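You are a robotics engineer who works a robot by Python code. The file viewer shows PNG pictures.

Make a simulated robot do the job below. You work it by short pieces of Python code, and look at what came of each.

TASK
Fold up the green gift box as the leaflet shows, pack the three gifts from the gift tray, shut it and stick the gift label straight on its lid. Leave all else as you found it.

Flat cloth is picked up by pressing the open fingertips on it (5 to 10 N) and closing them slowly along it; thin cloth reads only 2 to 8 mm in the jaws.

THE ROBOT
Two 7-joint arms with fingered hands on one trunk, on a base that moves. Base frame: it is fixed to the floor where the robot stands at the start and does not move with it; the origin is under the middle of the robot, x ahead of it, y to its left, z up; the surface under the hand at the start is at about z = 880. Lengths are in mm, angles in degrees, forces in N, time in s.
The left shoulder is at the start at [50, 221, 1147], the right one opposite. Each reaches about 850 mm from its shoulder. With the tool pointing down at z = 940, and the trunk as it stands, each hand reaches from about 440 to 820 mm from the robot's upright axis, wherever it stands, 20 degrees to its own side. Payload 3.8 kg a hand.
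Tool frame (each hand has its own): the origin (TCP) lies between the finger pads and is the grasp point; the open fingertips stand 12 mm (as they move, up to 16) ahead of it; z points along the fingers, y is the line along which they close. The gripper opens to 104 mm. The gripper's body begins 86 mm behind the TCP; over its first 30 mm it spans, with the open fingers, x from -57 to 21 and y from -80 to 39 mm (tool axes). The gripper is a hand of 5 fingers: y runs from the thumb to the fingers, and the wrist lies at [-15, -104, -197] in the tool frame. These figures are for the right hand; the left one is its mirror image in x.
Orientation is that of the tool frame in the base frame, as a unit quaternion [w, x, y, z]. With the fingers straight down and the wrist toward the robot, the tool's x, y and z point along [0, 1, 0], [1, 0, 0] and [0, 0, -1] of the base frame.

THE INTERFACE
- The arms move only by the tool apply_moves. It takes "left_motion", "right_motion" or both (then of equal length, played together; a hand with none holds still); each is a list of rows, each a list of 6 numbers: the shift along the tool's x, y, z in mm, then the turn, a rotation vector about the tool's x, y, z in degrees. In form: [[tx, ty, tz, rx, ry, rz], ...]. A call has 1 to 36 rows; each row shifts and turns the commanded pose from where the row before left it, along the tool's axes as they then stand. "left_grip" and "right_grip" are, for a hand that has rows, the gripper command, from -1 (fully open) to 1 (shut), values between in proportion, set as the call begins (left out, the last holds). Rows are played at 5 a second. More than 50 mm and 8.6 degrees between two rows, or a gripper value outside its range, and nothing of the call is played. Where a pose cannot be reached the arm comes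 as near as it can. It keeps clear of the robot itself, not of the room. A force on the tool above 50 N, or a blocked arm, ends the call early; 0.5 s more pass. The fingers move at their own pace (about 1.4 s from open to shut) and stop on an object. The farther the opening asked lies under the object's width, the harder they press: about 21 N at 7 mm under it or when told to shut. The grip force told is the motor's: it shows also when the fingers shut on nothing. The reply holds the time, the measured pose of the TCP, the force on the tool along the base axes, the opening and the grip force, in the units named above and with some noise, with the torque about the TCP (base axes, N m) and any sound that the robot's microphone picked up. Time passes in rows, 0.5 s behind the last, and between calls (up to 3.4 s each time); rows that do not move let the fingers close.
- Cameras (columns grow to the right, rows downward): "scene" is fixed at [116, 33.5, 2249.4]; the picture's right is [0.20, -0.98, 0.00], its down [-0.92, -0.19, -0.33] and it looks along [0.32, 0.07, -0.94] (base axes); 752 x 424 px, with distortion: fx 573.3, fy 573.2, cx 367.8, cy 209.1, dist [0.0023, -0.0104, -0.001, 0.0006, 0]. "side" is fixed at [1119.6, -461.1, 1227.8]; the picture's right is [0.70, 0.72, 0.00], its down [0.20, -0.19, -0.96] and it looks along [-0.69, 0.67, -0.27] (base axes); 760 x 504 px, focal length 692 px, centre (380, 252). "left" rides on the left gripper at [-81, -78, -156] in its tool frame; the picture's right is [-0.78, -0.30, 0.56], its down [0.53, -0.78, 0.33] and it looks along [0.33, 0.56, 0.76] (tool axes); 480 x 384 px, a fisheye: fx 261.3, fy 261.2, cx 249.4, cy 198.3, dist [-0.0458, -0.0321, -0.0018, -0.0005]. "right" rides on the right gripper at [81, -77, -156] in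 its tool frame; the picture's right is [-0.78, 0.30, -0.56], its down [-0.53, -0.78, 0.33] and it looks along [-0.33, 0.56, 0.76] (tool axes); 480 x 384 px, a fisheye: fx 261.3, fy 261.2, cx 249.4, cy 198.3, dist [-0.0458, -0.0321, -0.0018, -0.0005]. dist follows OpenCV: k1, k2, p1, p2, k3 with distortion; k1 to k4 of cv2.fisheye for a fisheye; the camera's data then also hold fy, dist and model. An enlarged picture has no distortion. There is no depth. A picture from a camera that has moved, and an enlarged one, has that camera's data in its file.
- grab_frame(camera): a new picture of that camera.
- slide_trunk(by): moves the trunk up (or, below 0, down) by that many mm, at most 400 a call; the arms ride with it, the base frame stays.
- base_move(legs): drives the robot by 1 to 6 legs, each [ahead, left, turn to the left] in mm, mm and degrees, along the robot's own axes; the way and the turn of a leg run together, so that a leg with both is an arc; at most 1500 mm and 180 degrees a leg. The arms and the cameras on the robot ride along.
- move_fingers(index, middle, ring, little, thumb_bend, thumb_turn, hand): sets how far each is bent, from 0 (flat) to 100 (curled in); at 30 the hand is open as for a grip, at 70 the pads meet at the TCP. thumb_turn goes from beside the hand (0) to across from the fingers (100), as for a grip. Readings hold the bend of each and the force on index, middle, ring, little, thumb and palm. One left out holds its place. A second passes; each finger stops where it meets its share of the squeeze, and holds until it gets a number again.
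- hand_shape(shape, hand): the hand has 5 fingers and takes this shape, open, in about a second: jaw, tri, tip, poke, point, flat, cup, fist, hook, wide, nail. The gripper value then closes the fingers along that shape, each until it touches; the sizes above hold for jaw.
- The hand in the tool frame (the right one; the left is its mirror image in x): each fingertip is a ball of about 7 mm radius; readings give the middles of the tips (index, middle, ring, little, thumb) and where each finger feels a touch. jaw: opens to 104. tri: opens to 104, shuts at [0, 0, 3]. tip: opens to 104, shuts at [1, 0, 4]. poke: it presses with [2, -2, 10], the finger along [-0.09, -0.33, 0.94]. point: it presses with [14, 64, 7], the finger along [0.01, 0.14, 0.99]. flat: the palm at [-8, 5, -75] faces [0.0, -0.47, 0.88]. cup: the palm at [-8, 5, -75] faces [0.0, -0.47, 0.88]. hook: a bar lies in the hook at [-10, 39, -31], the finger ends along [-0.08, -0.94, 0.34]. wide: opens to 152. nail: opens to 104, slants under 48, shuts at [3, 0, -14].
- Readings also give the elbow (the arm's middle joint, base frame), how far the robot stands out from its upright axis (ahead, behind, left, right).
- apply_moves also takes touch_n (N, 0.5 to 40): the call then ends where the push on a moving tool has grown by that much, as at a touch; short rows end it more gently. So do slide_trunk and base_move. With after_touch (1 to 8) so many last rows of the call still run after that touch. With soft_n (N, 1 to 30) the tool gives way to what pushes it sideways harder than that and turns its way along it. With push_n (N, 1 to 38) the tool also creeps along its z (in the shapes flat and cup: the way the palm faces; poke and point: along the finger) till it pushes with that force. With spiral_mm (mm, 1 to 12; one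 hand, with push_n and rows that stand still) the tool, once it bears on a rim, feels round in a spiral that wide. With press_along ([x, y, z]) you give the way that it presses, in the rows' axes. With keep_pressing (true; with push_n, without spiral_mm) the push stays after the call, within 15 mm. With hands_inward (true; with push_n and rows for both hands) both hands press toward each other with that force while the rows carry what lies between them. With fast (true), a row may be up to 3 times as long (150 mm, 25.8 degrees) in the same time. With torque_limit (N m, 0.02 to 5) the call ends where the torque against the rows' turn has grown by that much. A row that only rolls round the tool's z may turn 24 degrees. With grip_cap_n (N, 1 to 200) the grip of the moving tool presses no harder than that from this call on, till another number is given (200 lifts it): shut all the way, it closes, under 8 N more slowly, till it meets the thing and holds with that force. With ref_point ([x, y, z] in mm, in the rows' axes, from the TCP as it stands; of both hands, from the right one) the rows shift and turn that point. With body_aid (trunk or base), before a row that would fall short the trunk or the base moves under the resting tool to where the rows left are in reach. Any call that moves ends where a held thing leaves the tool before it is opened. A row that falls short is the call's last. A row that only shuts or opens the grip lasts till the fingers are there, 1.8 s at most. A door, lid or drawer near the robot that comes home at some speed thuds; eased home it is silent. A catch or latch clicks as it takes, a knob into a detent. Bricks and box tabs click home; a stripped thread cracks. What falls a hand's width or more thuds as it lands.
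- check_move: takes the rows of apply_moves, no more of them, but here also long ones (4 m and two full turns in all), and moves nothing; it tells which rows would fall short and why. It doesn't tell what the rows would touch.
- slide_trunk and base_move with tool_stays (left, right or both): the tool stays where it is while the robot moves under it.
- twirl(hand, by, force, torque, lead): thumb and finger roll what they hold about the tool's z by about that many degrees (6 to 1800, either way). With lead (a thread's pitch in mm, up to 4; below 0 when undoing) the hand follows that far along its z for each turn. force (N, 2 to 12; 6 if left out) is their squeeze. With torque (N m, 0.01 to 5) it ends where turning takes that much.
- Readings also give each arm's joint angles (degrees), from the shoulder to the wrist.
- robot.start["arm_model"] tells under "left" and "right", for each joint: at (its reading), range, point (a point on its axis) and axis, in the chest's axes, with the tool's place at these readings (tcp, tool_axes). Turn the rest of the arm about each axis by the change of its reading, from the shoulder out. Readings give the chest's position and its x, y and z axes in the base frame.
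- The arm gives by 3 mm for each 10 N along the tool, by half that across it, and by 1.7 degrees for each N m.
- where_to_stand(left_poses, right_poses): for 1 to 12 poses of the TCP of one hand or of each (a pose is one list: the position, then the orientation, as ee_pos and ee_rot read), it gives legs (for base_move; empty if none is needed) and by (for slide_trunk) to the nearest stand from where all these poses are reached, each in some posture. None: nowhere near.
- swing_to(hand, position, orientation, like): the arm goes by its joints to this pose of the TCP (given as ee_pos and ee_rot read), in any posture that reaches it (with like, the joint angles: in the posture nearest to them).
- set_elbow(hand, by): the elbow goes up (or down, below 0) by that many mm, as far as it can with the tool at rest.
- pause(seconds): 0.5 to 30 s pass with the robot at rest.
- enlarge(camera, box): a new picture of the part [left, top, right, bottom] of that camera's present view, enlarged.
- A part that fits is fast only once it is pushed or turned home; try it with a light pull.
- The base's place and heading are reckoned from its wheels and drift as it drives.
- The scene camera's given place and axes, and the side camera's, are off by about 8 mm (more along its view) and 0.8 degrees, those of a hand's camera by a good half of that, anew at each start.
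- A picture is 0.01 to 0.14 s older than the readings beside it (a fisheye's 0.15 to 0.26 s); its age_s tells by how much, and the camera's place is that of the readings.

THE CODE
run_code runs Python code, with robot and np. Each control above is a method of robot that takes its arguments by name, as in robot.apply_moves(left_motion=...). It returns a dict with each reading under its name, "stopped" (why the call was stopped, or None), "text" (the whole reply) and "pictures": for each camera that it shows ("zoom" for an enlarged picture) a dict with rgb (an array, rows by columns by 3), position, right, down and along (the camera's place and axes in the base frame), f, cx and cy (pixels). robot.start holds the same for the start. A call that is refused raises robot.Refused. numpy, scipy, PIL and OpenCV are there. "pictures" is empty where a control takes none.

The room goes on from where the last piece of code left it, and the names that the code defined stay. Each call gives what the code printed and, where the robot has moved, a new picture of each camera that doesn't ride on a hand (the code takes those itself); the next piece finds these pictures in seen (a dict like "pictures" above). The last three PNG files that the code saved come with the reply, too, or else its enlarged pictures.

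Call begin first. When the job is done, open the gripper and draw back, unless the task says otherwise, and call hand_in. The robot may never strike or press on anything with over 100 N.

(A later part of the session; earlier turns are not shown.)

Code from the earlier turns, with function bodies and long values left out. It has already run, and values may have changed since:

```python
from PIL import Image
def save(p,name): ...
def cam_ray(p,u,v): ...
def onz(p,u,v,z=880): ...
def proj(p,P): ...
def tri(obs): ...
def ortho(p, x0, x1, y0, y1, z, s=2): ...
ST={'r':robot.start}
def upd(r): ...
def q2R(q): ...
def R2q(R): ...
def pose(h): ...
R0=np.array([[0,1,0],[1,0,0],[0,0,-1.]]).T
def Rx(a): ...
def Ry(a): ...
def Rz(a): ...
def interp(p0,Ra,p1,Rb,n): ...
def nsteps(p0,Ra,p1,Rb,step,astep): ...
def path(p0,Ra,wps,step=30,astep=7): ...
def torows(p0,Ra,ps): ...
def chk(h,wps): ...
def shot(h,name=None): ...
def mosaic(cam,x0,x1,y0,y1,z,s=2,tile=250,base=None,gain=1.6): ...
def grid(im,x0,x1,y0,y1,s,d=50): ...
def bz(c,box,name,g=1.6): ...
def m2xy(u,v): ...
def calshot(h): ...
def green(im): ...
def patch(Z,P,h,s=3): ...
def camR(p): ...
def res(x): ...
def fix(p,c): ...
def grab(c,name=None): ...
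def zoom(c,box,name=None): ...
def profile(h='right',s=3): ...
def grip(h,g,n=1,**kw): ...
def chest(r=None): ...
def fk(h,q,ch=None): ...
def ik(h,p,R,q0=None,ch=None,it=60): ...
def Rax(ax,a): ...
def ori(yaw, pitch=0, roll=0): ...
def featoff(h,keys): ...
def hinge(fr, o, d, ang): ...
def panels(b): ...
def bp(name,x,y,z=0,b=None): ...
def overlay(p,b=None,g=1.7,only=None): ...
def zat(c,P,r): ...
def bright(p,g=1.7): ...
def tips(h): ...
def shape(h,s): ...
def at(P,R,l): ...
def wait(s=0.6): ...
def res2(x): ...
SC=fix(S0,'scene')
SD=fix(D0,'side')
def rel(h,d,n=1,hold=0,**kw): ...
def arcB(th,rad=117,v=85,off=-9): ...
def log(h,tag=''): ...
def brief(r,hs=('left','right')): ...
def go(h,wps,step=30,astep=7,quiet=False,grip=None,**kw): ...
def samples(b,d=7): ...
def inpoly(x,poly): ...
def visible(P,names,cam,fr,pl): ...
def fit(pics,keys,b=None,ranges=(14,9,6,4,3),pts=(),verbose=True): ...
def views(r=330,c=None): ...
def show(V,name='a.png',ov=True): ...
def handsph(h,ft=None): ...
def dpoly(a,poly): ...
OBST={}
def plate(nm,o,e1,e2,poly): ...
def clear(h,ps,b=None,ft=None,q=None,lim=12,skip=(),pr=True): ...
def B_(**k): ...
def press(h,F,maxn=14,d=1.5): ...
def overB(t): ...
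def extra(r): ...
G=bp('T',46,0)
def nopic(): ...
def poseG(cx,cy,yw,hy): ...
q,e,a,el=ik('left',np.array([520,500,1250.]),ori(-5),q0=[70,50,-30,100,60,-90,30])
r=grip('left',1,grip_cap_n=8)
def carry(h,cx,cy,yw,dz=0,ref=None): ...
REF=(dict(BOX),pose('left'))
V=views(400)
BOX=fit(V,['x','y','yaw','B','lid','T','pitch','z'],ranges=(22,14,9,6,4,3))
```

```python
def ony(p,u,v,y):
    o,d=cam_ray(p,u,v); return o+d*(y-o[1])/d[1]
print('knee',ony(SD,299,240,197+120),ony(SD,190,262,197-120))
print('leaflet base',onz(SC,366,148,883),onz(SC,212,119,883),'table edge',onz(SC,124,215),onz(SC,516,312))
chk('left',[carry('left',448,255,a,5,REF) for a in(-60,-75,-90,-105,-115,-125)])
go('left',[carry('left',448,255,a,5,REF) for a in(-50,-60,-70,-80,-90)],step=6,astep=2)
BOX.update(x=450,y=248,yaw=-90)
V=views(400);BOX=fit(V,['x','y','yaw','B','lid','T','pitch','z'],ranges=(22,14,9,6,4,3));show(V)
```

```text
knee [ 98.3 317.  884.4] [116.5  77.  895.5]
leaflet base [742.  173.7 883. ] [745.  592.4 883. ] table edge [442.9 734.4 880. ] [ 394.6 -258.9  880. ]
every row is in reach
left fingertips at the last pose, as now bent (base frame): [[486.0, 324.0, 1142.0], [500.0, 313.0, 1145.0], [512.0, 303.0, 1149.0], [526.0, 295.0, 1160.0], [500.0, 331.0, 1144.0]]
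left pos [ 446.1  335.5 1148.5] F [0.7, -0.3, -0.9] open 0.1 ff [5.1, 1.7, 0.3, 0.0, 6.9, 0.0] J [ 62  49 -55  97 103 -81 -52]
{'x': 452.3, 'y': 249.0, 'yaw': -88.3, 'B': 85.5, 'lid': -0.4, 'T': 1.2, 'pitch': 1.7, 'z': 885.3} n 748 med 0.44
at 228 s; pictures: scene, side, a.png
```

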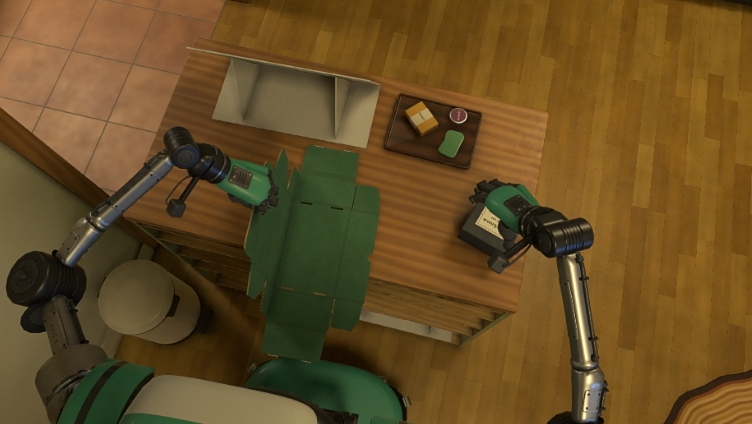

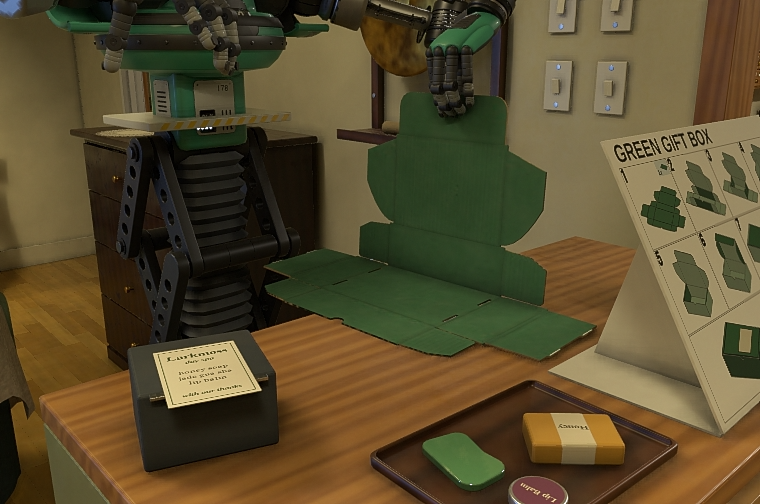

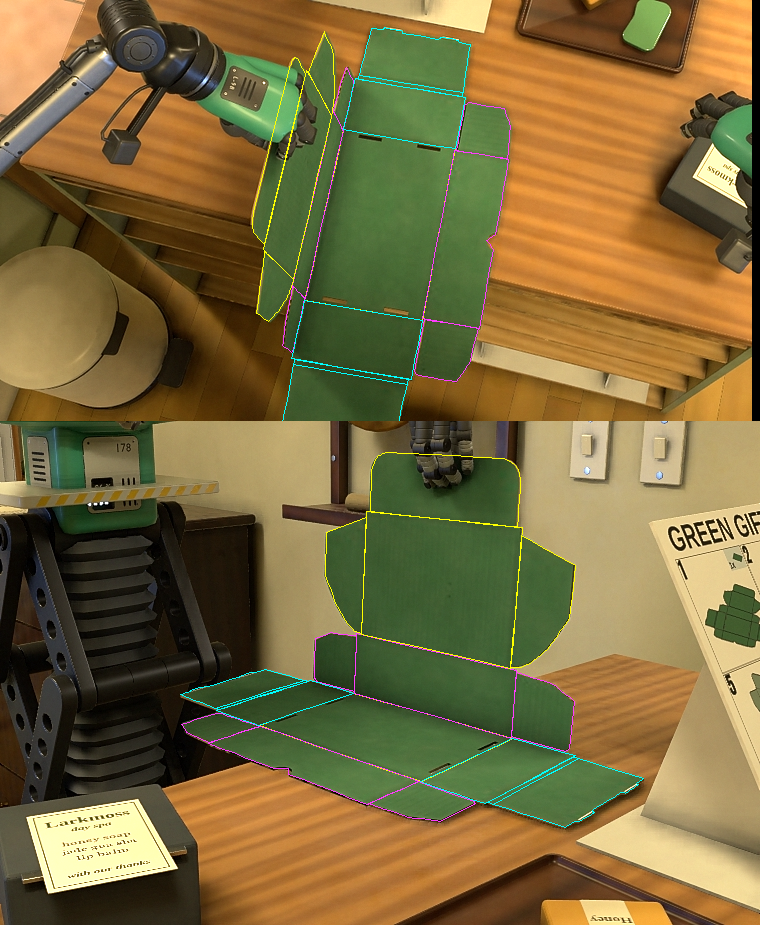

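```python
go('left',[carry('left',448,255,a,5,REF) for a in(-100,-110)]+[carry('left',458,250,-120,5,REF),carry('left',468,240,-124,5,REF),carry('left',468,240,-124,0,REF)],step=6,astep=2)
BOX.update(x=470,y=236,yaw=-122,z=881.6,pitch=0)
V=views(400);BOX=fit(V,['x','y','yaw','B','lid','T'],ranges=(22,14,9,6,4,3))
r=grip('left',0.3,2)
rel('left',[0,0,60],4)
go('left',[([480,480,1230],ori(-70)),([480,540,1200],ori(-30))],step=25,astep=6)
V=views(400);BOX=fit(V,['x','y','yaw','B','lid','T']);show(V)
```

```text
left pos [ 513.8  307.4 1146.4] F [1.2, 0.0, 4.4] open 0.1 ff [6.1, 1.5, 0.0, 0.1, 7.9, 0.0] J [  75   22  -60   55  102 -104  -93]
{'x': 477.8, 'y': 234.5, 'yaw': -122.7, 'B': 86.9, 'lid': 1.0, 'T': 0.7} n 687 med 0.7
left pos [ 479.1  540.5 1200.1] F [0.6, -0.3, -0.5] open 37.2 ff [0.0, 0.0, 0.1, 0.1, 0.0, 0.1] J [ 58  79 -47 104  92 -65  -8]
{'x': 475.9, 'y': 236.1, 'yaw': -121.5, 'B': 87.0, 'lid': 0.8, 'T': 0.0} n 785 med 0.43
at 240 s; pictures: scene, side, a.png
```

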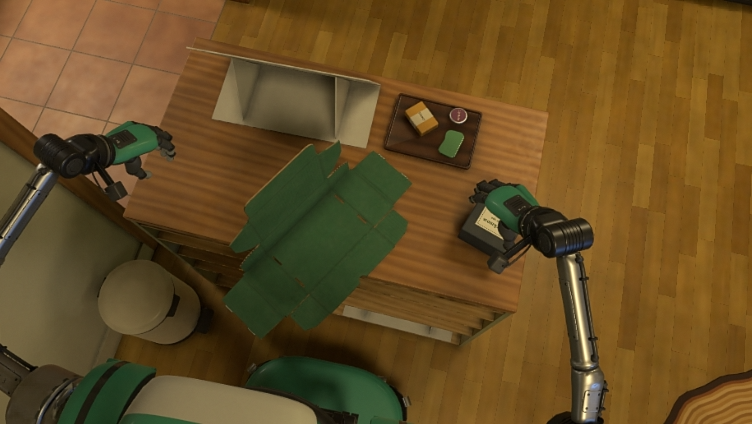

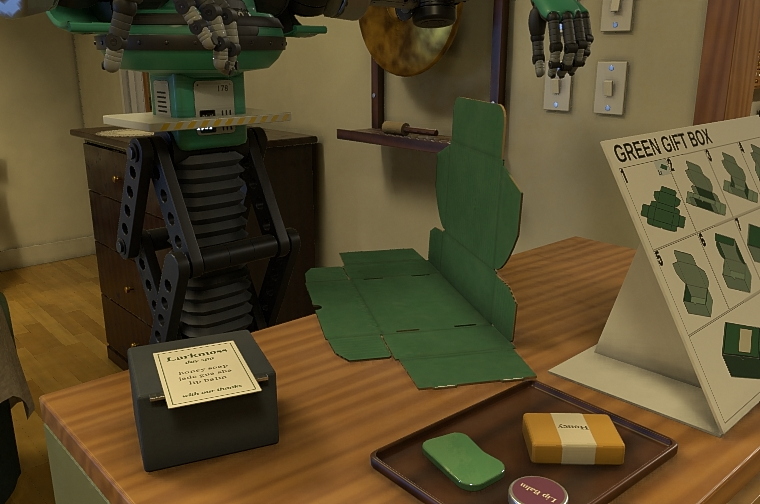

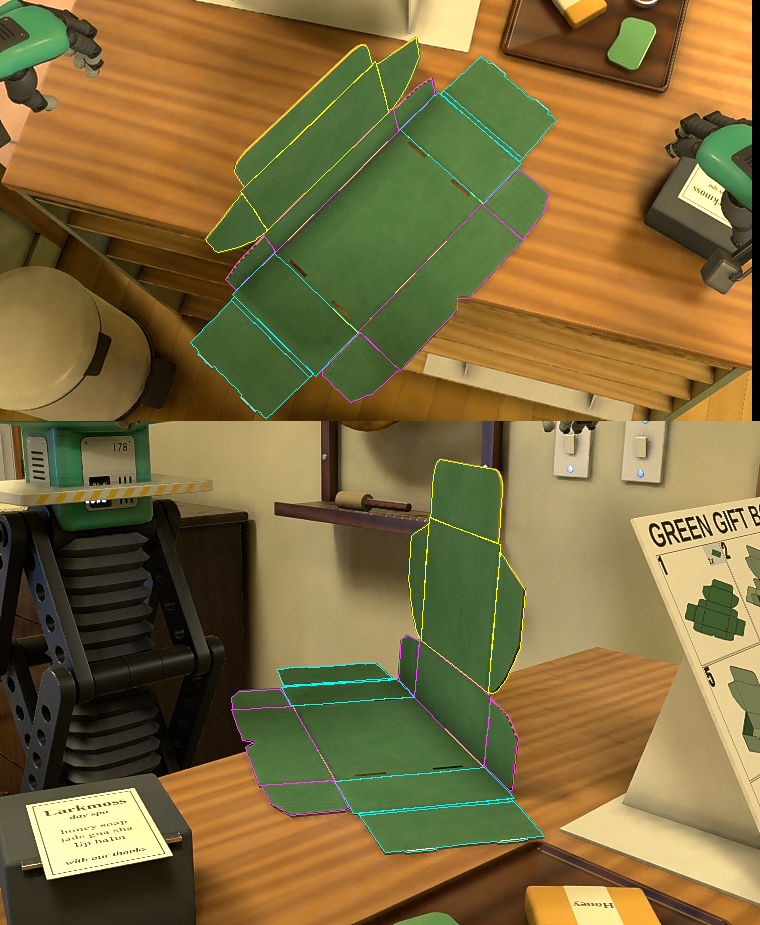

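```python
G=bp('T',46,0);yw=BOX['yaw']+180;print(G)
go('right',[([480,50,1240],ori(50)),(G+[0,0,70],ori(yw))],step=25,grip=0.2)
go('right',[(G,ori(yw))],step=8)
r=grip('right',1,grip_cap_n=8);brief(r,('right',))
V=views(400);BOX=fit(V,['x','y','yaw','B','lid','T'])
REF=(dict(BOX),pose('right'))
W=[carry('right',BOX['x'],BOX['y'],BOX['yaw'],4,REF)]+[carry('right',464,238,a,4,REF) for a in(-130,-140,-150,-160,-170,-183)]
chk('right',W);nopic()
```

```text
[ 520.9  309.4 1144.9]
right pos [ 519.8  309.3 1214.3] F [-0.6, 0.4, 0.3] open 42.9 ff [0.1, 0.0, 0.0, 0.1, 0.0, 0.0] J [ 74   6 -56  75  64 -78   0]
right pos [ 521.6  310.7 1144.9] F [-0.6, 0.0, -0.1] open 42.9 ff [0.1, 0.1, 0.0, 0.0, 0.0, 0.0] J [ 67   8 -59  76  60 -71  -2]
right pos [ 521.7  310.6 1144.9] F [0.3, 0.0, 0.0] open 0.7 ff [4.7, 0.6, 0.7, 0.1, 5.9, 0.0] J [ 67   8 -59  76  60 -71  -2]
{'x': 469.3, 'y': 239.2, 'yaw': -126.6, 'B': 86.6, 'lid': 1.0, 'T': -0.6} n 718 med 0.44
every row is in reach
right fingertips at the last pose, as now bent (base frame): [[559.0, 239.0, 1145.0], [558.0, 222.0, 1147.0], [558.0, 205.0, 1150.0], [557.0, 191.0, 1162.0], [545.0, 233.0, 1147.0]]
at 249 s; pictures: scene, side, n.png
```

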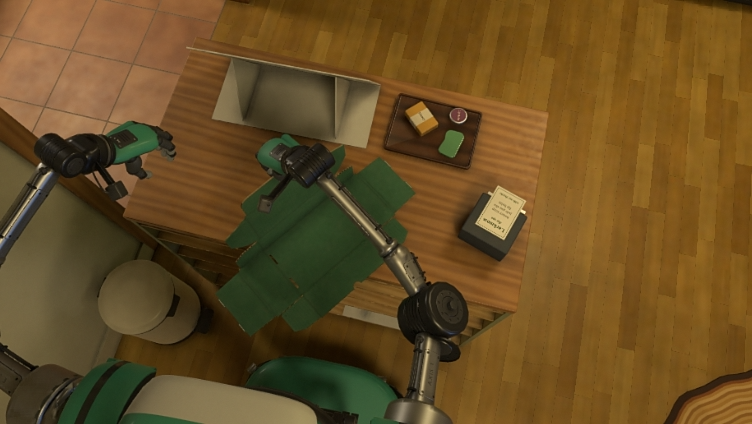

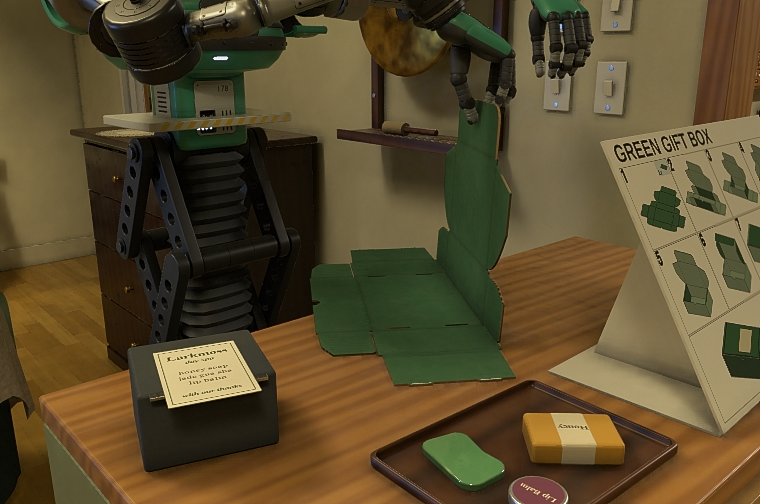

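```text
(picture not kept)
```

```python
W=[carry('right',BOX['x'],BOX['y'],BOX['yaw'],3,REF)]+[carry('right',468,238,a,3,REF) for a in(-130,-140,-150,-160,-170,-183)]+[carry('right',468,238,-183,0.5,REF)]
go('right',W,step=6,astep=2)
BOX.update(x=468,y=238,yaw=-183)
V=views(400);BOX=fit(V,['x','y','yaw','B','lid','T','pitch','z'],ranges=(22,14,9,6,4,3));show(V)
```

```text
right pos [ 557.7  233.6 1145.2] F [0.2, -0.6, -0.3] open 0.5 ff [4.5, 0.9, 1.4, 0.2, 7.0, 0.0] J [ 67  11 -62  84  32 -88  56]
{'x': 461.8, 'y': 234.8, 'yaw': -181.4, 'B': 84.6, 'lid': 0.3, 'T': -0.4, 'pitch': 1.0, 'z': 883.0} n 643 med 0.45
at 256 s; pictures: scene, side, a.png
```

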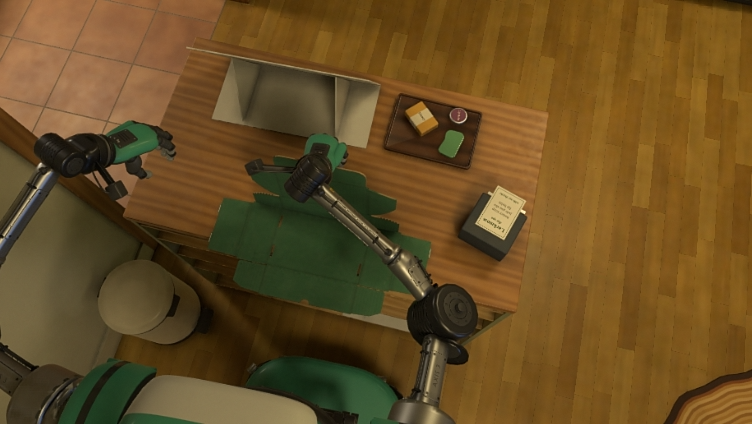

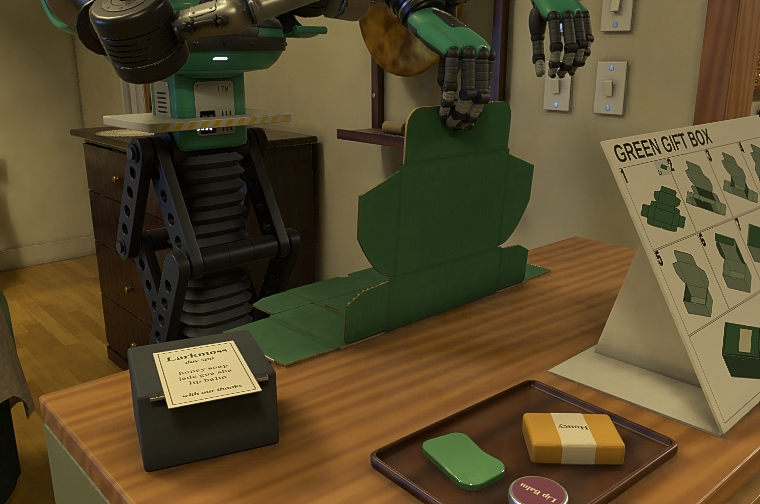

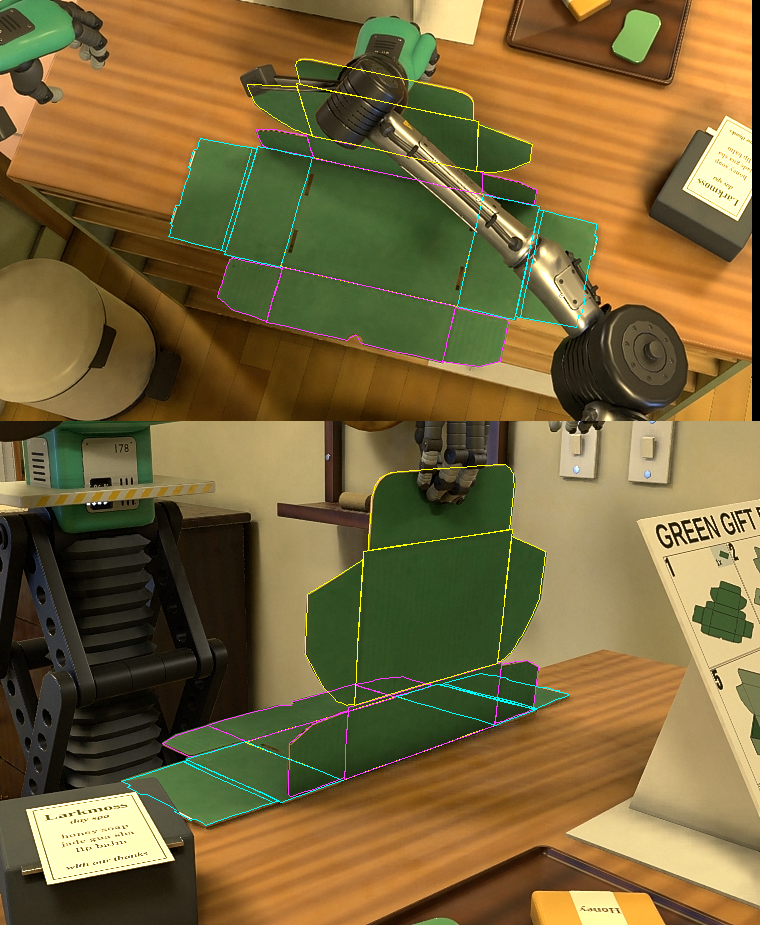

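```python
rel('right',[-3,0,-2],2);grip('right',0.2,2);rel('right',[0,0,60],4)
go('right',[([500,60,1230],ori(20)),([460,-80,1200],ori(30))],step=25,quiet=True)
go('left',[([460,520,1200],ori(-30))],step=25,quiet=True)
r=upd(robot.base_move(legs=[[-110,35,0]]));print(r['robot x, y, heading'])
r=upd(robot.slide_trunk(by=-130));brief(r);print(r['chest position'])
BOX.update(z=881.6,pitch=0)
V=views(400);BOX=fit(V,['x','y','yaw','B','lid','T','F'])
for h in('left','right'):
    p=zat(h,[BOX['x'],BOX['y'],900],300);b=fit([p],['x','y','yaw','z','B'])
show([p])
```

```text
[-112.0, 231.4, -0.1]
left pos [ 350.6  555.4 1071.8] F [-0.6, -0.2, -0.9] open 37.2 ff [0.0, 0.0, 0.0, 0.0, 0.0, 0.1] J [ 40  84 -26 114  91 -65  -2]
right pos [ 351.3  -43.5 1070.1] F [-0.3, -0.1, 0.2] open 39.7 ff [0.0, 0.0, 0.0, 0.0, 0.0, 0.0] J [ 36  70 -17 118  79 -75   5]
[-118.3, 232.6, 1224.4]
{'x': 462.0, 'y': 234.9, 'yaw': -181.3, 'B': 86.2, 'lid': 0.2, 'T': 0.4, 'F': 0.3} n 708 med 0.56
{'x': 461.5, 'y': 235.8, 'yaw': -180.9, 'z': 883.0, 'B': 86.1} n 393 med 1.04
{'x': 461.9, 'y': 237.3, 'yaw': -181.1, 'z': 884.9, 'B': 86.1} n 381 med 0.69
at 268 s; pictures: scene, side, a.png
```

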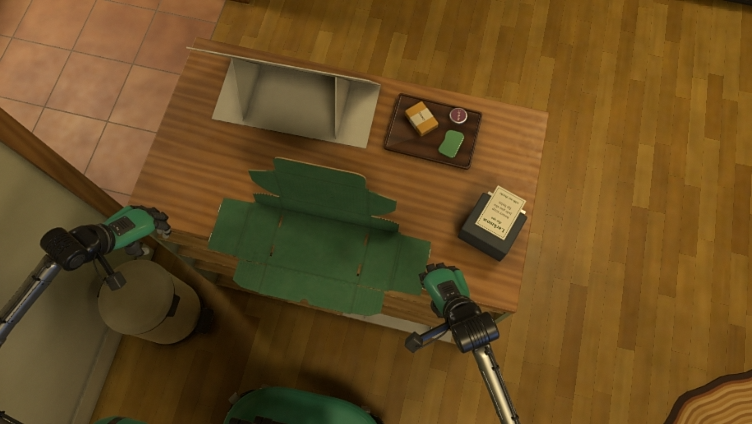

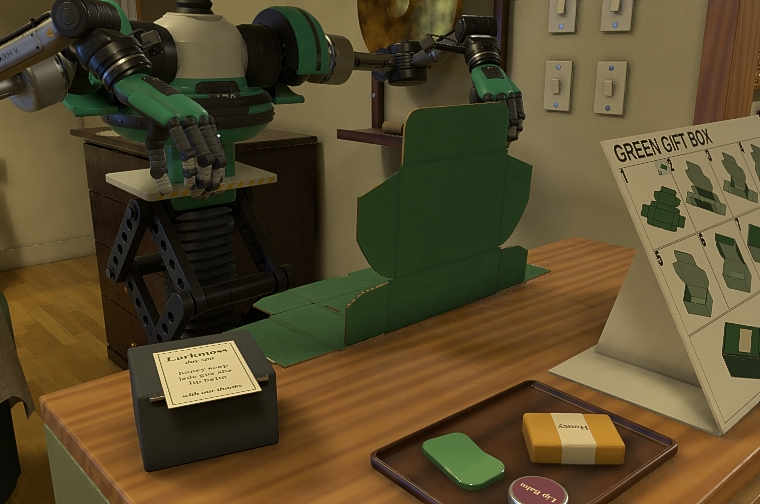

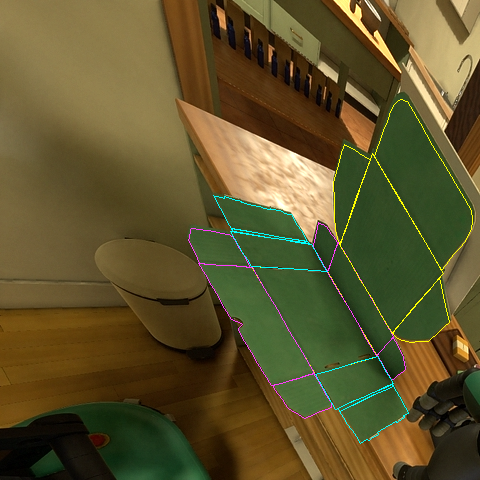

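```python
def clear(h,ps,b=None,ft=None,q=None,lim=10,skip=(),pr=True):
    p,R=ps;nm,P,r=handsph(h,ft);P=p+P@R.T
    if q is not None:
        pts=fk(h,q)[2];fa=np.linspace(pts[3],pts[5],10);P=np.vstack([P,fa]);nm=np.r_[nm,['elbow']+['forearm']*9];r=np.r_[r,[62]+[32]*9]
    fr,pl=panels(b or BOX);it={k:(fr[k],pl[k]) for k in pl};it.update(OBST);out=[]
    for k,((Rk,t),poly) in it.items():
        if k in skip: continue
        d=dpoly((P-t)@Rk,poly)-r-1.5;seen_=set()
        for j in np.argsort(d)[:25]:
            n=str(nm[j]);key=n[:5] if n[:5]!='index' else n
            if d[j]<lim and key not in seen_ and len(seen_)<2: out.append(f"{k}:{n}:{d[j]:.0f}");seen_.add(key)
    if pr: print('  clear',h,' '.join(out))
    return out
def hh(psl,psr,ftl=None,ftr=None):
    a=handsph('left',ftl);b=handsph('right',ftr);A=psl[0]+a[1]@psl[1].T;Bq=psr[0]+b[1]@psr[1].T
    d=np.linalg.norm(A[:,None]-Bq[None],axis=-1)-a[2][:,None]-b[2][None];i,j=np.unravel_index(d.argmin(),d.shape)
    return f"{a[0][i]}/{b[0][j]}:{d.min():.0f}"
grip('left',-1);r=shape('right','point');RT=np.array(r['right_fingertips'][0])
HL=(np.array([460,245,892.]),ori(-88))
q,e,a,el=ik('left',*HL);print(q,e,el);clear('left',HL,B_(F=125),q=q,skip=('base','table'))
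def arc(nm,key,th,rad,v,off=-8.5,**k): return bp(nm,rad,v,off,B_(**{key:th},**k))
def RF(t): return Ry(max(0,t-40)*0.35-3)@Rx(93)@R0
q=None
for t in(-15,0,30,60,90,110,126):
    ps=at(arc('F','F',t,61,-22),RF(t),RT);q,e,a,el=ik('right',*ps,q);print(t,arc('F','F',t,61,-22),q,round(e,1),hh(HL,ps));clear('right',ps,B_(F=max(t,0)),q=q)
```

```text
[ 64.3  15.2 -57.   56.7  84.6 -72.2 -60.1] 1.2710574864626038e-13 [ 181.1  505.6 1093.3]
  clear left 
-15 [331.4 259.9 857.6] [-12.6   2.3 -10.9  89.6 112.4 -46.5 -29. ] 0.0 thumbT/indexT:123
  clear right 
0 [327.1 260.  873.1] [-14.3   3.  -11.4  93.9 110.7 -45.  -26. ] 0.0 thumbT/indexT:124
  clear right F:indexT:0 F:index3:1
30 [331.  259.9 904.7] [-14.9   5.5 -13.  100.6 108.  -41.4 -19.3] 0.0 thumb1/indexT:117
  clear right F:indexT:-0 F:index3:2
60 [350.2 259.5 930.2] [-11.7  12.9 -17.6 107.8  98.8 -32.7   2.9] 0.0 thumb0/indexT:93
  clear right F:indexT:-0 F:index3:2
90 [379.6 258.8 942.6] [ -2.4  23.5 -25.  111.3  83.  -25.5  38.3] 0.0 thumb0/indexT:64
  clear right F:indexT:-0 F:index3:2
110 [400.9 258.3 941.8] [  3.8  26.  -27.4 110.4  73.8 -27.6  57.7] 0.0 thumb0/indexT:45
  clear right F:indexT:0 F:index3:2
126 [417.  257.9 935.9] [  8.1  26.  -28.1 108.3  70.3 -31.3  67.6] 0.0 thumb0/indexT:34
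  clear right F:indexT:-0 F:index3:2
at 271 s; pictures: scene, side
```

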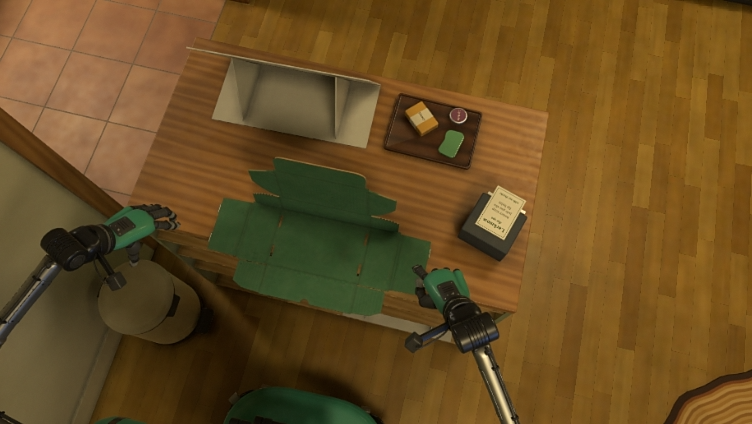

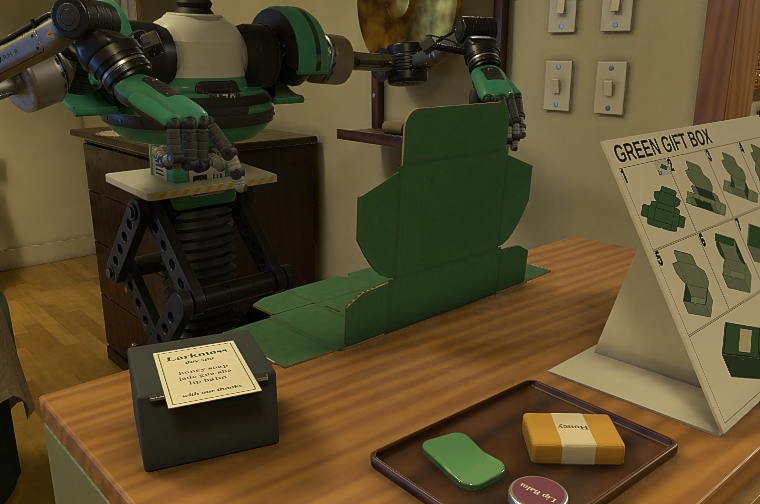

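```python
def sweep(h,wps,b=None,ft=None,lim=10,skip=(),start=None,arm=False):
    p0,Ra=start or pose(h);best={};q=None
    for i,ps in enumerate(path(p0,Ra,wps,8,4)):
        if arm and i%3==0: q=ik(h,*ps,q,it=14)[0]
        for s in clear(h,ps,b,ft,q if arm and i%3==0 else None,lim,skip,False):
            k,n,d=s.split(':');d=float(d)
            if d<best.get(k,(99,))[0]: best[k]=(d,n,i)
    print('  sweep',h,best);return best
W=[([440,400,1030],ori(-70)),(HL[0]+[0,0,80],HL[1]),(HL[0]+[0,0,8],HL[1])];sweep('left',W,arm=True)
W2=[at([330,-20,1000],ori(10,0,45),RT),at([310,-10,860],RF(0),RT),at(arc('F','F',-15,61,22),RF(0),RT)];sweep('right',W2,arm=True)
go('left',W,step=20)
go('left',[(HL[0]+[0,0,0],HL[1])],step=3,quiet=True)
press('left',15)
go('right',W2,step=20)
V=views(400);BOX=fit(V,['x','y','yaw','B']);nopic()
```

```text
sweep left {'base': (6.0, 'middleT', 52), 'table': (9.0, 'middleT', 52)}
  sweep right {}
left pos [460.  243.7 900.1] F [-0.7, 0.2, -0.2] open 98.8 ff [0.0, 0.0, 0.1, 0.1, 0.1, 0.1] J [ 62  13 -51  57  79 -76 -60]
press left [-1.5, 3.2, 15.3] [0.1, 11.0, 0.0, 0.0, 3.5, 0.1] [891.3 889.7 893.5 913.  889.9] 
right pos [269.5 217.3 838.7] F [0.1, 0.0, -0.9] open 0.0 ff [0.0, 0.0, 0.0, 0.1, 0.1, 0.0] J [-11  12 -13  90 124 -45 -31]
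{'x': 461.8, 'y': 234.6, 'yaw': -181.2, 'B': 86.1} n 653 med 0.58
at 291 s; pictures: scene, side, n.png
```

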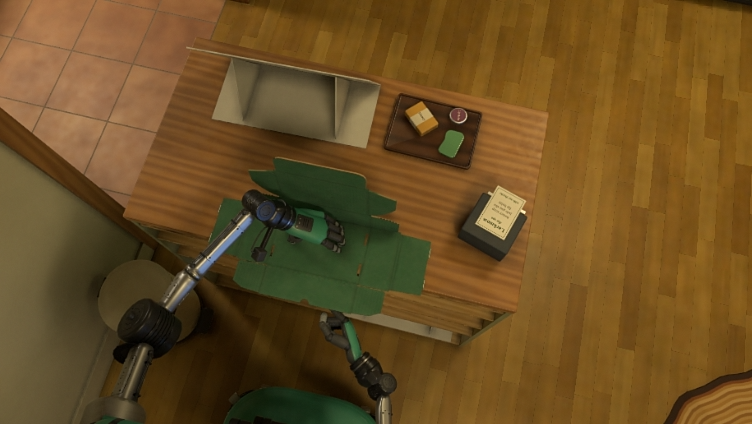

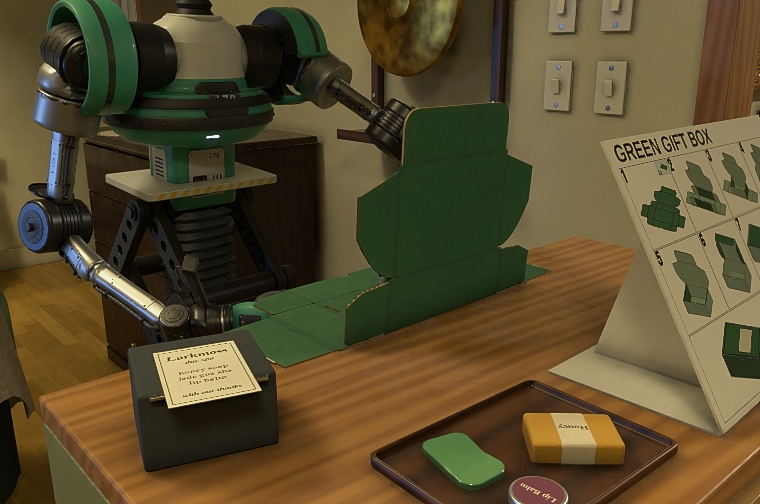

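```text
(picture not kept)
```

```python
RT=np.array(ST['r']['right_fingertips'][0])
def aF(t): return at(arc('F','F',t,61,22),RF(t),RT)
for seg in((0,10,20,30),(40,50,60,70,80,90),(100,110,120)):
    go('right',[aF(t) for t in seg],step=4,quiet=True);log('right',seg[-1])
BOX['F']=117
V=views(300,[440,235,930]);V.append(zat('right',[400,235,930],200));BOX=fit(V,['x','y','yaw','B','F']);show(V[:1]+V[2:])
```

```text
30 [327.4 216.1 903.8] F [0.1, -0.5, -5.2] ff [5.1, 0.0, 0.0, 0.1, 0.0, 0.0] | other F [-1.0, 2.8, 15.7] 
90 [378.4 215.2 945.3] F [-2.7, 0.6, -0.9] ff [2.8, 0.0, 0.1, 0.0, 0.1, 0.0] | other F [1.7, 1.0, 14.3] 
120 [409.7 214.6 939.2] F [-3.3, 1.0, 1.7] ff [3.6, 0.1, 0.0, 0.0, 0.0, 0.0] | other F [2.2, -0.2, 14.1] 
{'x': 462.9, 'y': 234.0, 'yaw': -181.0, 'B': 86.5, 'F': 120.1} n 935 med 0.64
at 310 s; pictures: scene, side, a.png
```

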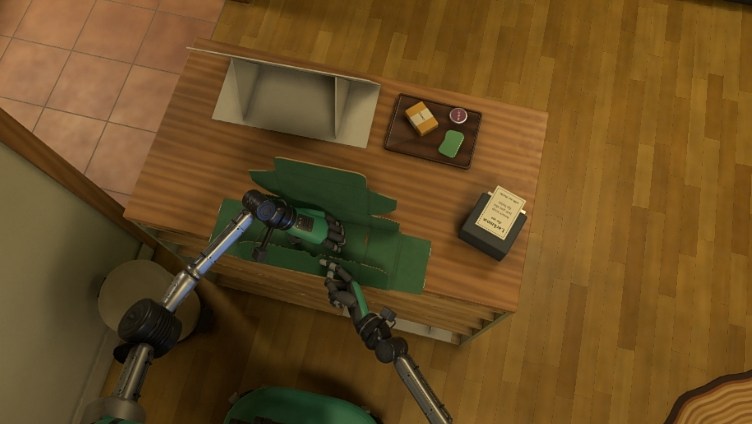

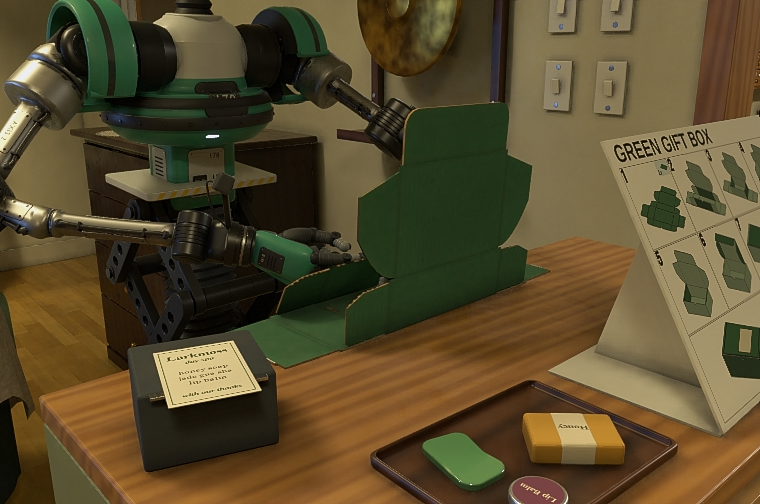

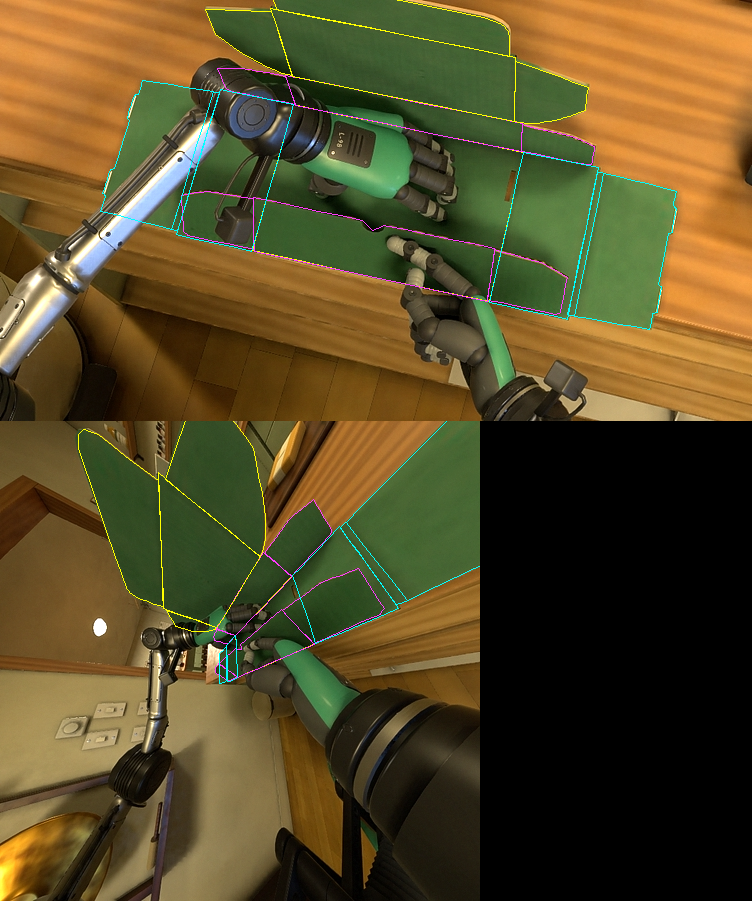

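```python
go('right',[aF(t) for t in (110,95,80,65)],step=6,quiet=True);log('right')
BOX['F']=86
V=views(300,[440,235,930]);V.append(zat('right',[400,235,930],200));BOX=fit(V,['x','y','yaw','B','F','FL','FR']);show(V[:2])
```

```text
[357.6 211.1 930.4] F [0.1, -0.2, -0.1] ff [0.0, 0.0, 0.1, 0.1, 0.0, 0.0] | other F [0.1, 0.7, 14.0] 
{'x': 463.3, 'y': 234.2, 'yaw': -181.0, 'B': 86.3, 'F': 91.4, 'FL': -0.6, 'FR': 1.0} n 889 med 0.6
at 319 s; pictures: scene, side, a.png
```

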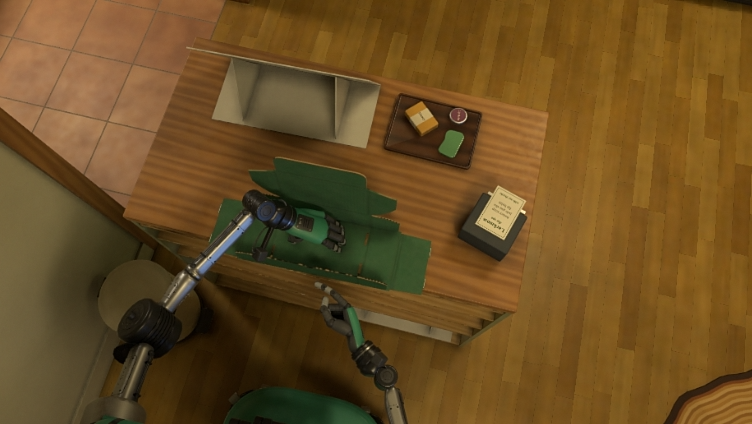

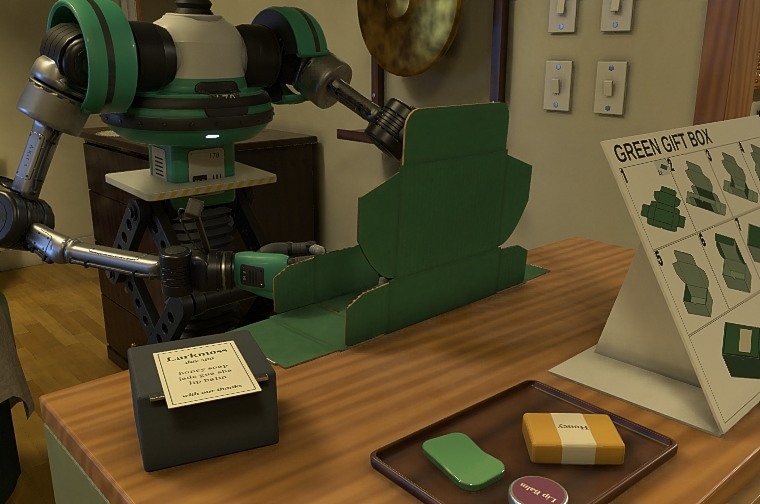

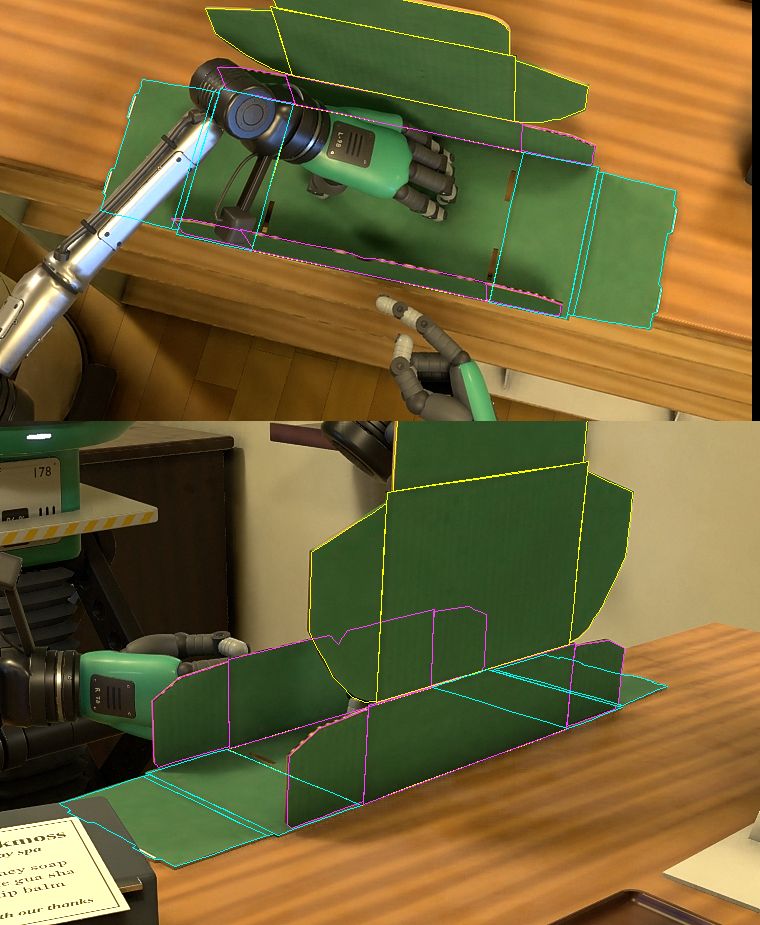

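```python
EK={'FL':-1,'BL':1,'FR':1,'BR':-1}
def earP(e,t,rad=57,hgt=28,off=-8.5): return bp(e,rad,EK[e]*hgt,off,B_(**{e:t}))
def earPose(h,e,t,yw,pt=5):
    T=np.array(ST['r'][h+'_fingertips'][0]);return at(earP(e,t),ori(yw,pt),T)
YF=lambda t:np.interp(t,[0,120],[55,55]);YB=lambda t:np.interp(t,[0,60,120],[62,50,40])
for e,Y in(('FL',YF),('BL',YB)):
    q=None
    for t in(-18,0,30,60,90,105,122):
        ps=earPose('right',e,t,Y(t));q,er,a,el=ik('right',*ps,q);print(e,t,earP(e,t),q.round(),round(er,1),hh(pose('left'),ps),clear('right',ps,B_(**{'FL':90,e:max(t,0)}),q=q,pr=False))
    clear('left',pose('left'),B_(**{e:122}),skip=('base','table'))
```

```text
FL -18 [360.9  71.4 910.2] [ 20.  62. -25. 112.  82. -56. -30.] 0.0 indexT/indexT:136 []
FL 0 [378.   65.7 909.8] [ 23.  60. -27. 108.  83. -57. -32.] 0.0 indexT/indexT:131 ['FL:indexT:-0', 'FL:index3:2']
FL 30 [407.7  68.6 909.1] [ 30.  55. -31. 101.  82. -60. -34.] 0.0 indexT/indexT:114 ['FL:indexT:-0', 'FL:index3:3']
FL 60 [431.9  85.9 908.5] [ 37.  51. -35.  96.  80. -60. -33.] 0.0 middle2/indexT:90 ['FL:indexT:0', 'FL:index3:3']
FL 90 [444.3 113.1 908.2] [ 41.  47. -40.  94.  77. -60. -30.] 0.0 middle2/indexT:60 ['FL:indexT:-0', 'FL:index3:3']
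FL 105 [444.8 128.1 908.2] [ 43.  47. -42.  94.  76. -59. -28.] 0.0 middle2/indexT:46 ['FL:indexT:-0', 'FL:index3:2']
FL 122 [440.7 144.6 908.3] [ 44.  46. -45.  96.  75. -58. -25.] 0.0 index3/indexT:33 ['F:thumb1:6', 'FL:indexT:-0', 'FL:index3:1']
  clear left 
BL -18 [562.8  67.9 907.9] [ 67.  23. -39.  35.  84. -71. -69.] 0.0 littleT/indexT:118 ['BL:thumbT:4', 'BL:index1:9']
BL 0 [545.5  62.8 909. ] [ 62.  29. -39.  46.  84. -71. -64.] 0.0 littleT/indexT:117 ['BL:index2:-7', 'BL:index3:-4']
BL 30 [516.   66.7 910.9] [ 52.  39. -39.  69.  83. -65. -48.] 0.0 littleT/indexT:107 ['BL:index2:-1', 'BL:index3:-1']
BL 60 [492.4  84.9 912.4] [ 47.  45. -41.  84.  78. -60. -32.] 0.0 middle2/indexT:84 ['BL:indexT:-0', 'BL:index3:1']
BL 90 [481.  112.4 913.2] [ 45.  46. -44.  93.  70. -56. -17.] 0.0 middle2/indexT:55 ['BL:indexT:0', 'BL:index3:2']
BL 105 [481.  127.5 913.2] [ 46.  46. -47.  95.  66. -55. -10.] 0.0 middle2/indexT:40 ['FL:thumbT:6', 'FL:index2:8', 'BL:indexT:0', 'BL:index3:3']
BL 122 [485.7 143.8 912.9] [ 48.  44. -49.  95.  61. -55.  -3.] 0.0 middle2/indexT:25 ['FL:thumb1:-10', 'BL:indexT:0', 'BL:index3:3']
  clear left
at 319 s; pictures: none, as the robot has not moved
```

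```python
def earPose(h,e,t,yw,pt=5,rl=0,rad=58,hgt=32):
    T=np.array(ST['r'][h+'_fingertips'][0]);return at(earP(e,t,rad,hgt),ori(yw,pt,rl),T)
def PB(t): return earPose('right','BL',t,np.interp(t,[0,60,120],[72,58,45]),8,np.interp(t,[0,60],[8,0]),rad=np.interp(t,[0,40],[61,58]))
def PF(t): return earPose('right','FL',t,55)
for e,PP,oth in(('BL',PB,{}),('FL',PF,{'BL':90})):
    q=None
    for t in(-18,0,30,60,90,105,122):
        ps=PP(t);q,er,a,el=ik('right',*ps,q);print(e,t,q.round(),round(er,1),hh(pose('left'),ps),clear('right',ps,B_(**{**oth,e:max(t,0)}),q=q,pr=False))
up=lambda ps,d:(ps[0]+np.array(d,float),ps[1])
W=[at([330,60,1000],ori(20,0,50),RT),at([420,20,1010],ori(50,5,10),RT),up(PB(-18),[-30,-55,60]),up(PB(-18),[0,-45,10]),PB(-18)]
sweep('right',W,arm=True);chk('right',W+[PB(60),PB(122)])
```

```text
BL -18 [ 73.  19. -40.  20.  88. -83. -80.] 45.6 littleT/indexT:122 []
BL 0 [ 73.  20. -38.  20.  87. -84. -81.] 29.5 littleT/indexT:120 ['BL:index2:-1', 'BL:index3:-1']
BL 30 [ 58.  32. -37.  51.  89. -75. -64.] 0.0 littleT/indexT:108 ['BL:indexT:0', 'BL:index3:1']
BL 60 [ 47.  41. -37.  77.  84. -64. -47.] 0.0 middle2/indexT:84 ['BL:indexT:-0', 'BL:index3:2']
BL 90 [ 43.  44. -39.  88.  77. -57. -31.] 0.0 middle2/indexT:55 ['BL:indexT:-0', 'BL:index3:3']
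BL 105 [ 43.  44. -42.  92.  72. -55. -22.] 0.0 middle2/indexT:40 ['BL:indexT:0', 'BL:index3:3']
BL 122 [ 44.  43. -44.  93.  66. -54. -14.] 0.0 middle2/indexT:25 ['BL:indexT:0', 'BL:index3:4']
FL -18 [ 20.  63. -25. 112.  83. -56. -30.] 0.0 indexT/indexT:138 []
FL 0 [ 24.  60. -27. 108.  83. -57. -32.] 0.0 indexT/indexT:132 ['FL:indexT:-0', 'FL:index3:2']
FL 30 [ 31.  56. -31. 101.  82. -60. -34.] 0.0 indexT/indexT:116 ['FL:indexT:0', 'FL:index3:3']
FL 60 [ 37.  51. -35.  96.  80. -61. -33.] 0.0 middle2/indexT:90 ['FL:indexT:-0', 'FL:index3:3']
FL 90 [ 41.  47. -40.  94.  78. -60. -30.] 0.0 middle2/indexT:59 ['FL:indexT:0', 'FL:index3:3']
FL 105 [ 43.  47. -42.  94.  76. -59. -28.] 0.0 middle2/indexT:45 ['FL:indexT:-0', 'FL:index3:2']
FL 122 [ 44.  46. -45.  96.  75. -58. -25.] 0.0 index3/indexT:33 ['F:thumb1:6', 'FL:indexT:-0', 'FL:index3:1']
  sweep right {}
right hand would fall short: row 3, 4, 5 (row 3: the arm is stretched; short by 17.0 mm and 2.0 degrees; another posture of the arm reaches the last pose; with body_aid the robot looks for a place from which the rows are in reach)
right fingertips at the last pose, as now bent (base frame): [[484.0, 146.0, 917.0], [446.0, 75.0, 963.0], [454.0, 62.0, 969.0], [463.0, 53.0, 973.0], [456.0, 123.0, 939.0]]
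at 321 s; pictures: scene, side
```

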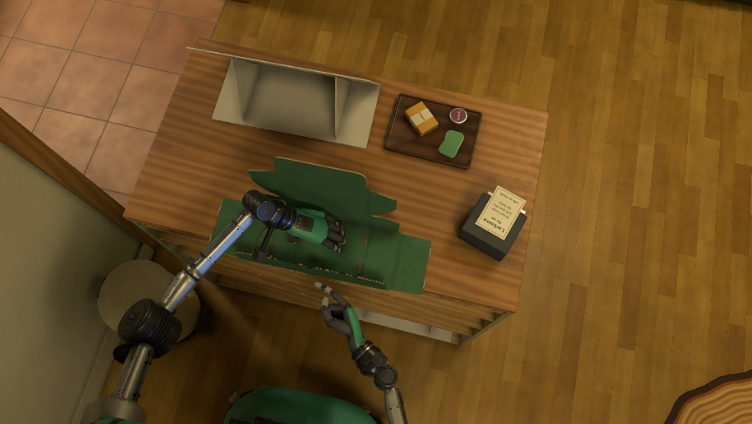

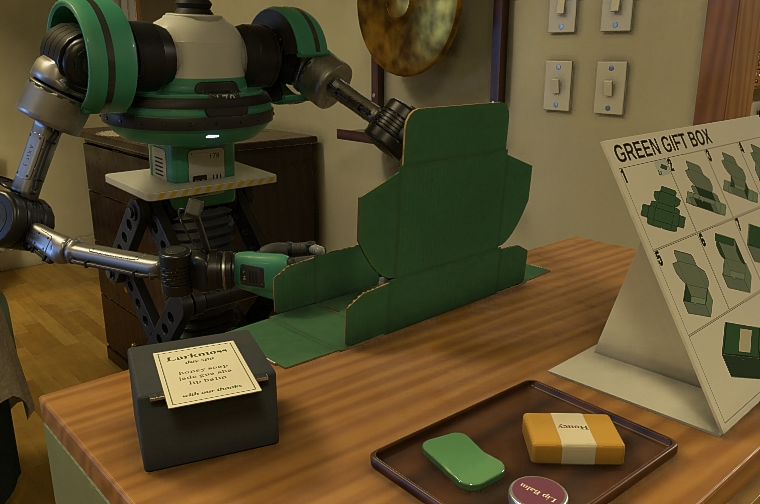

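```python
go('right',[at([330,60,1000],ori(20,0,50),RT),at([420,20,1010],ori(50,5,10),RT)],step=20,quiet=True)
rel('left',[0,0,20],3)
r=upd(robot.base_move(legs=[[55,0,0]],tool_stays='both'));brief(r);print(r['robot x, y, heading'])
HL=(np.array([462,262,892.]),ori(-85))
go('left',[up(HL,[0,0,8])],step=5,quiet=True);go('left',[HL],step=3,quiet=True);press('left',10)
V=views(300,[440,235,930]);BOX=fit(V,['x','y','yaw','B','F'])
W=[up(PB(-18),[-30,-55,60]),up(PB(-18),[0,-45,10]),PB(-18)]
r=chk('right',W+[PB(60),PB(122)])
if 'every row' in r['text']:
    go('right',W,step=15);print(tips('right')[0],earP('BL',-18,61,32))
show([zat('side',[520,90,930],150),zat('scene',[500,120,930],200)])
```

```text
left pos [458.8 246.3 905. ] F [-0.4, 0.5, -0.2] open 97.0 ff [0.1, 0.0, 0.1, 0.1, 0.0, 0.1] J [ 56  23 -52  78  79 -75 -49]
right pos [ 387.8  -32.7 1001.7] F [0.2, -0.3, -0.1] open 0.2 ff [0.0, 0.1, 0.0, 0.0, 0.0, 0.1] J [ 25  70 -16 109 100 -67 -26]
[-56.0, 232.8, -0.0]
press left [1.0, 1.1, 10.5] [0.0, 10.0, 0.0, 0.0, 0.1, 0.1] [892.5 890.6 894.6 914.1 892.4] 
{'x': 463.0, 'y': 233.5, 'yaw': -180.9, 'B': 86.2, 'F': 91.6} n 625 med 0.54
right hand would fall short: row 2 (row 2: the arm is stretched; short by 6.0 mm and 0.0 degrees; another posture of the arm reaches the last pose; with body_aid the robot looks for a place from which the rows are in reach)
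right fingertips at the last pose, as now bent (base frame): [[485.0, 143.0, 918.0], [447.0, 71.0, 965.0], [455.0, 58.0, 970.0], [464.0, 50.0, 974.0], [457.0, 119.0, 940.0]]
at 340 s; pictures: scene, side, a.png
```

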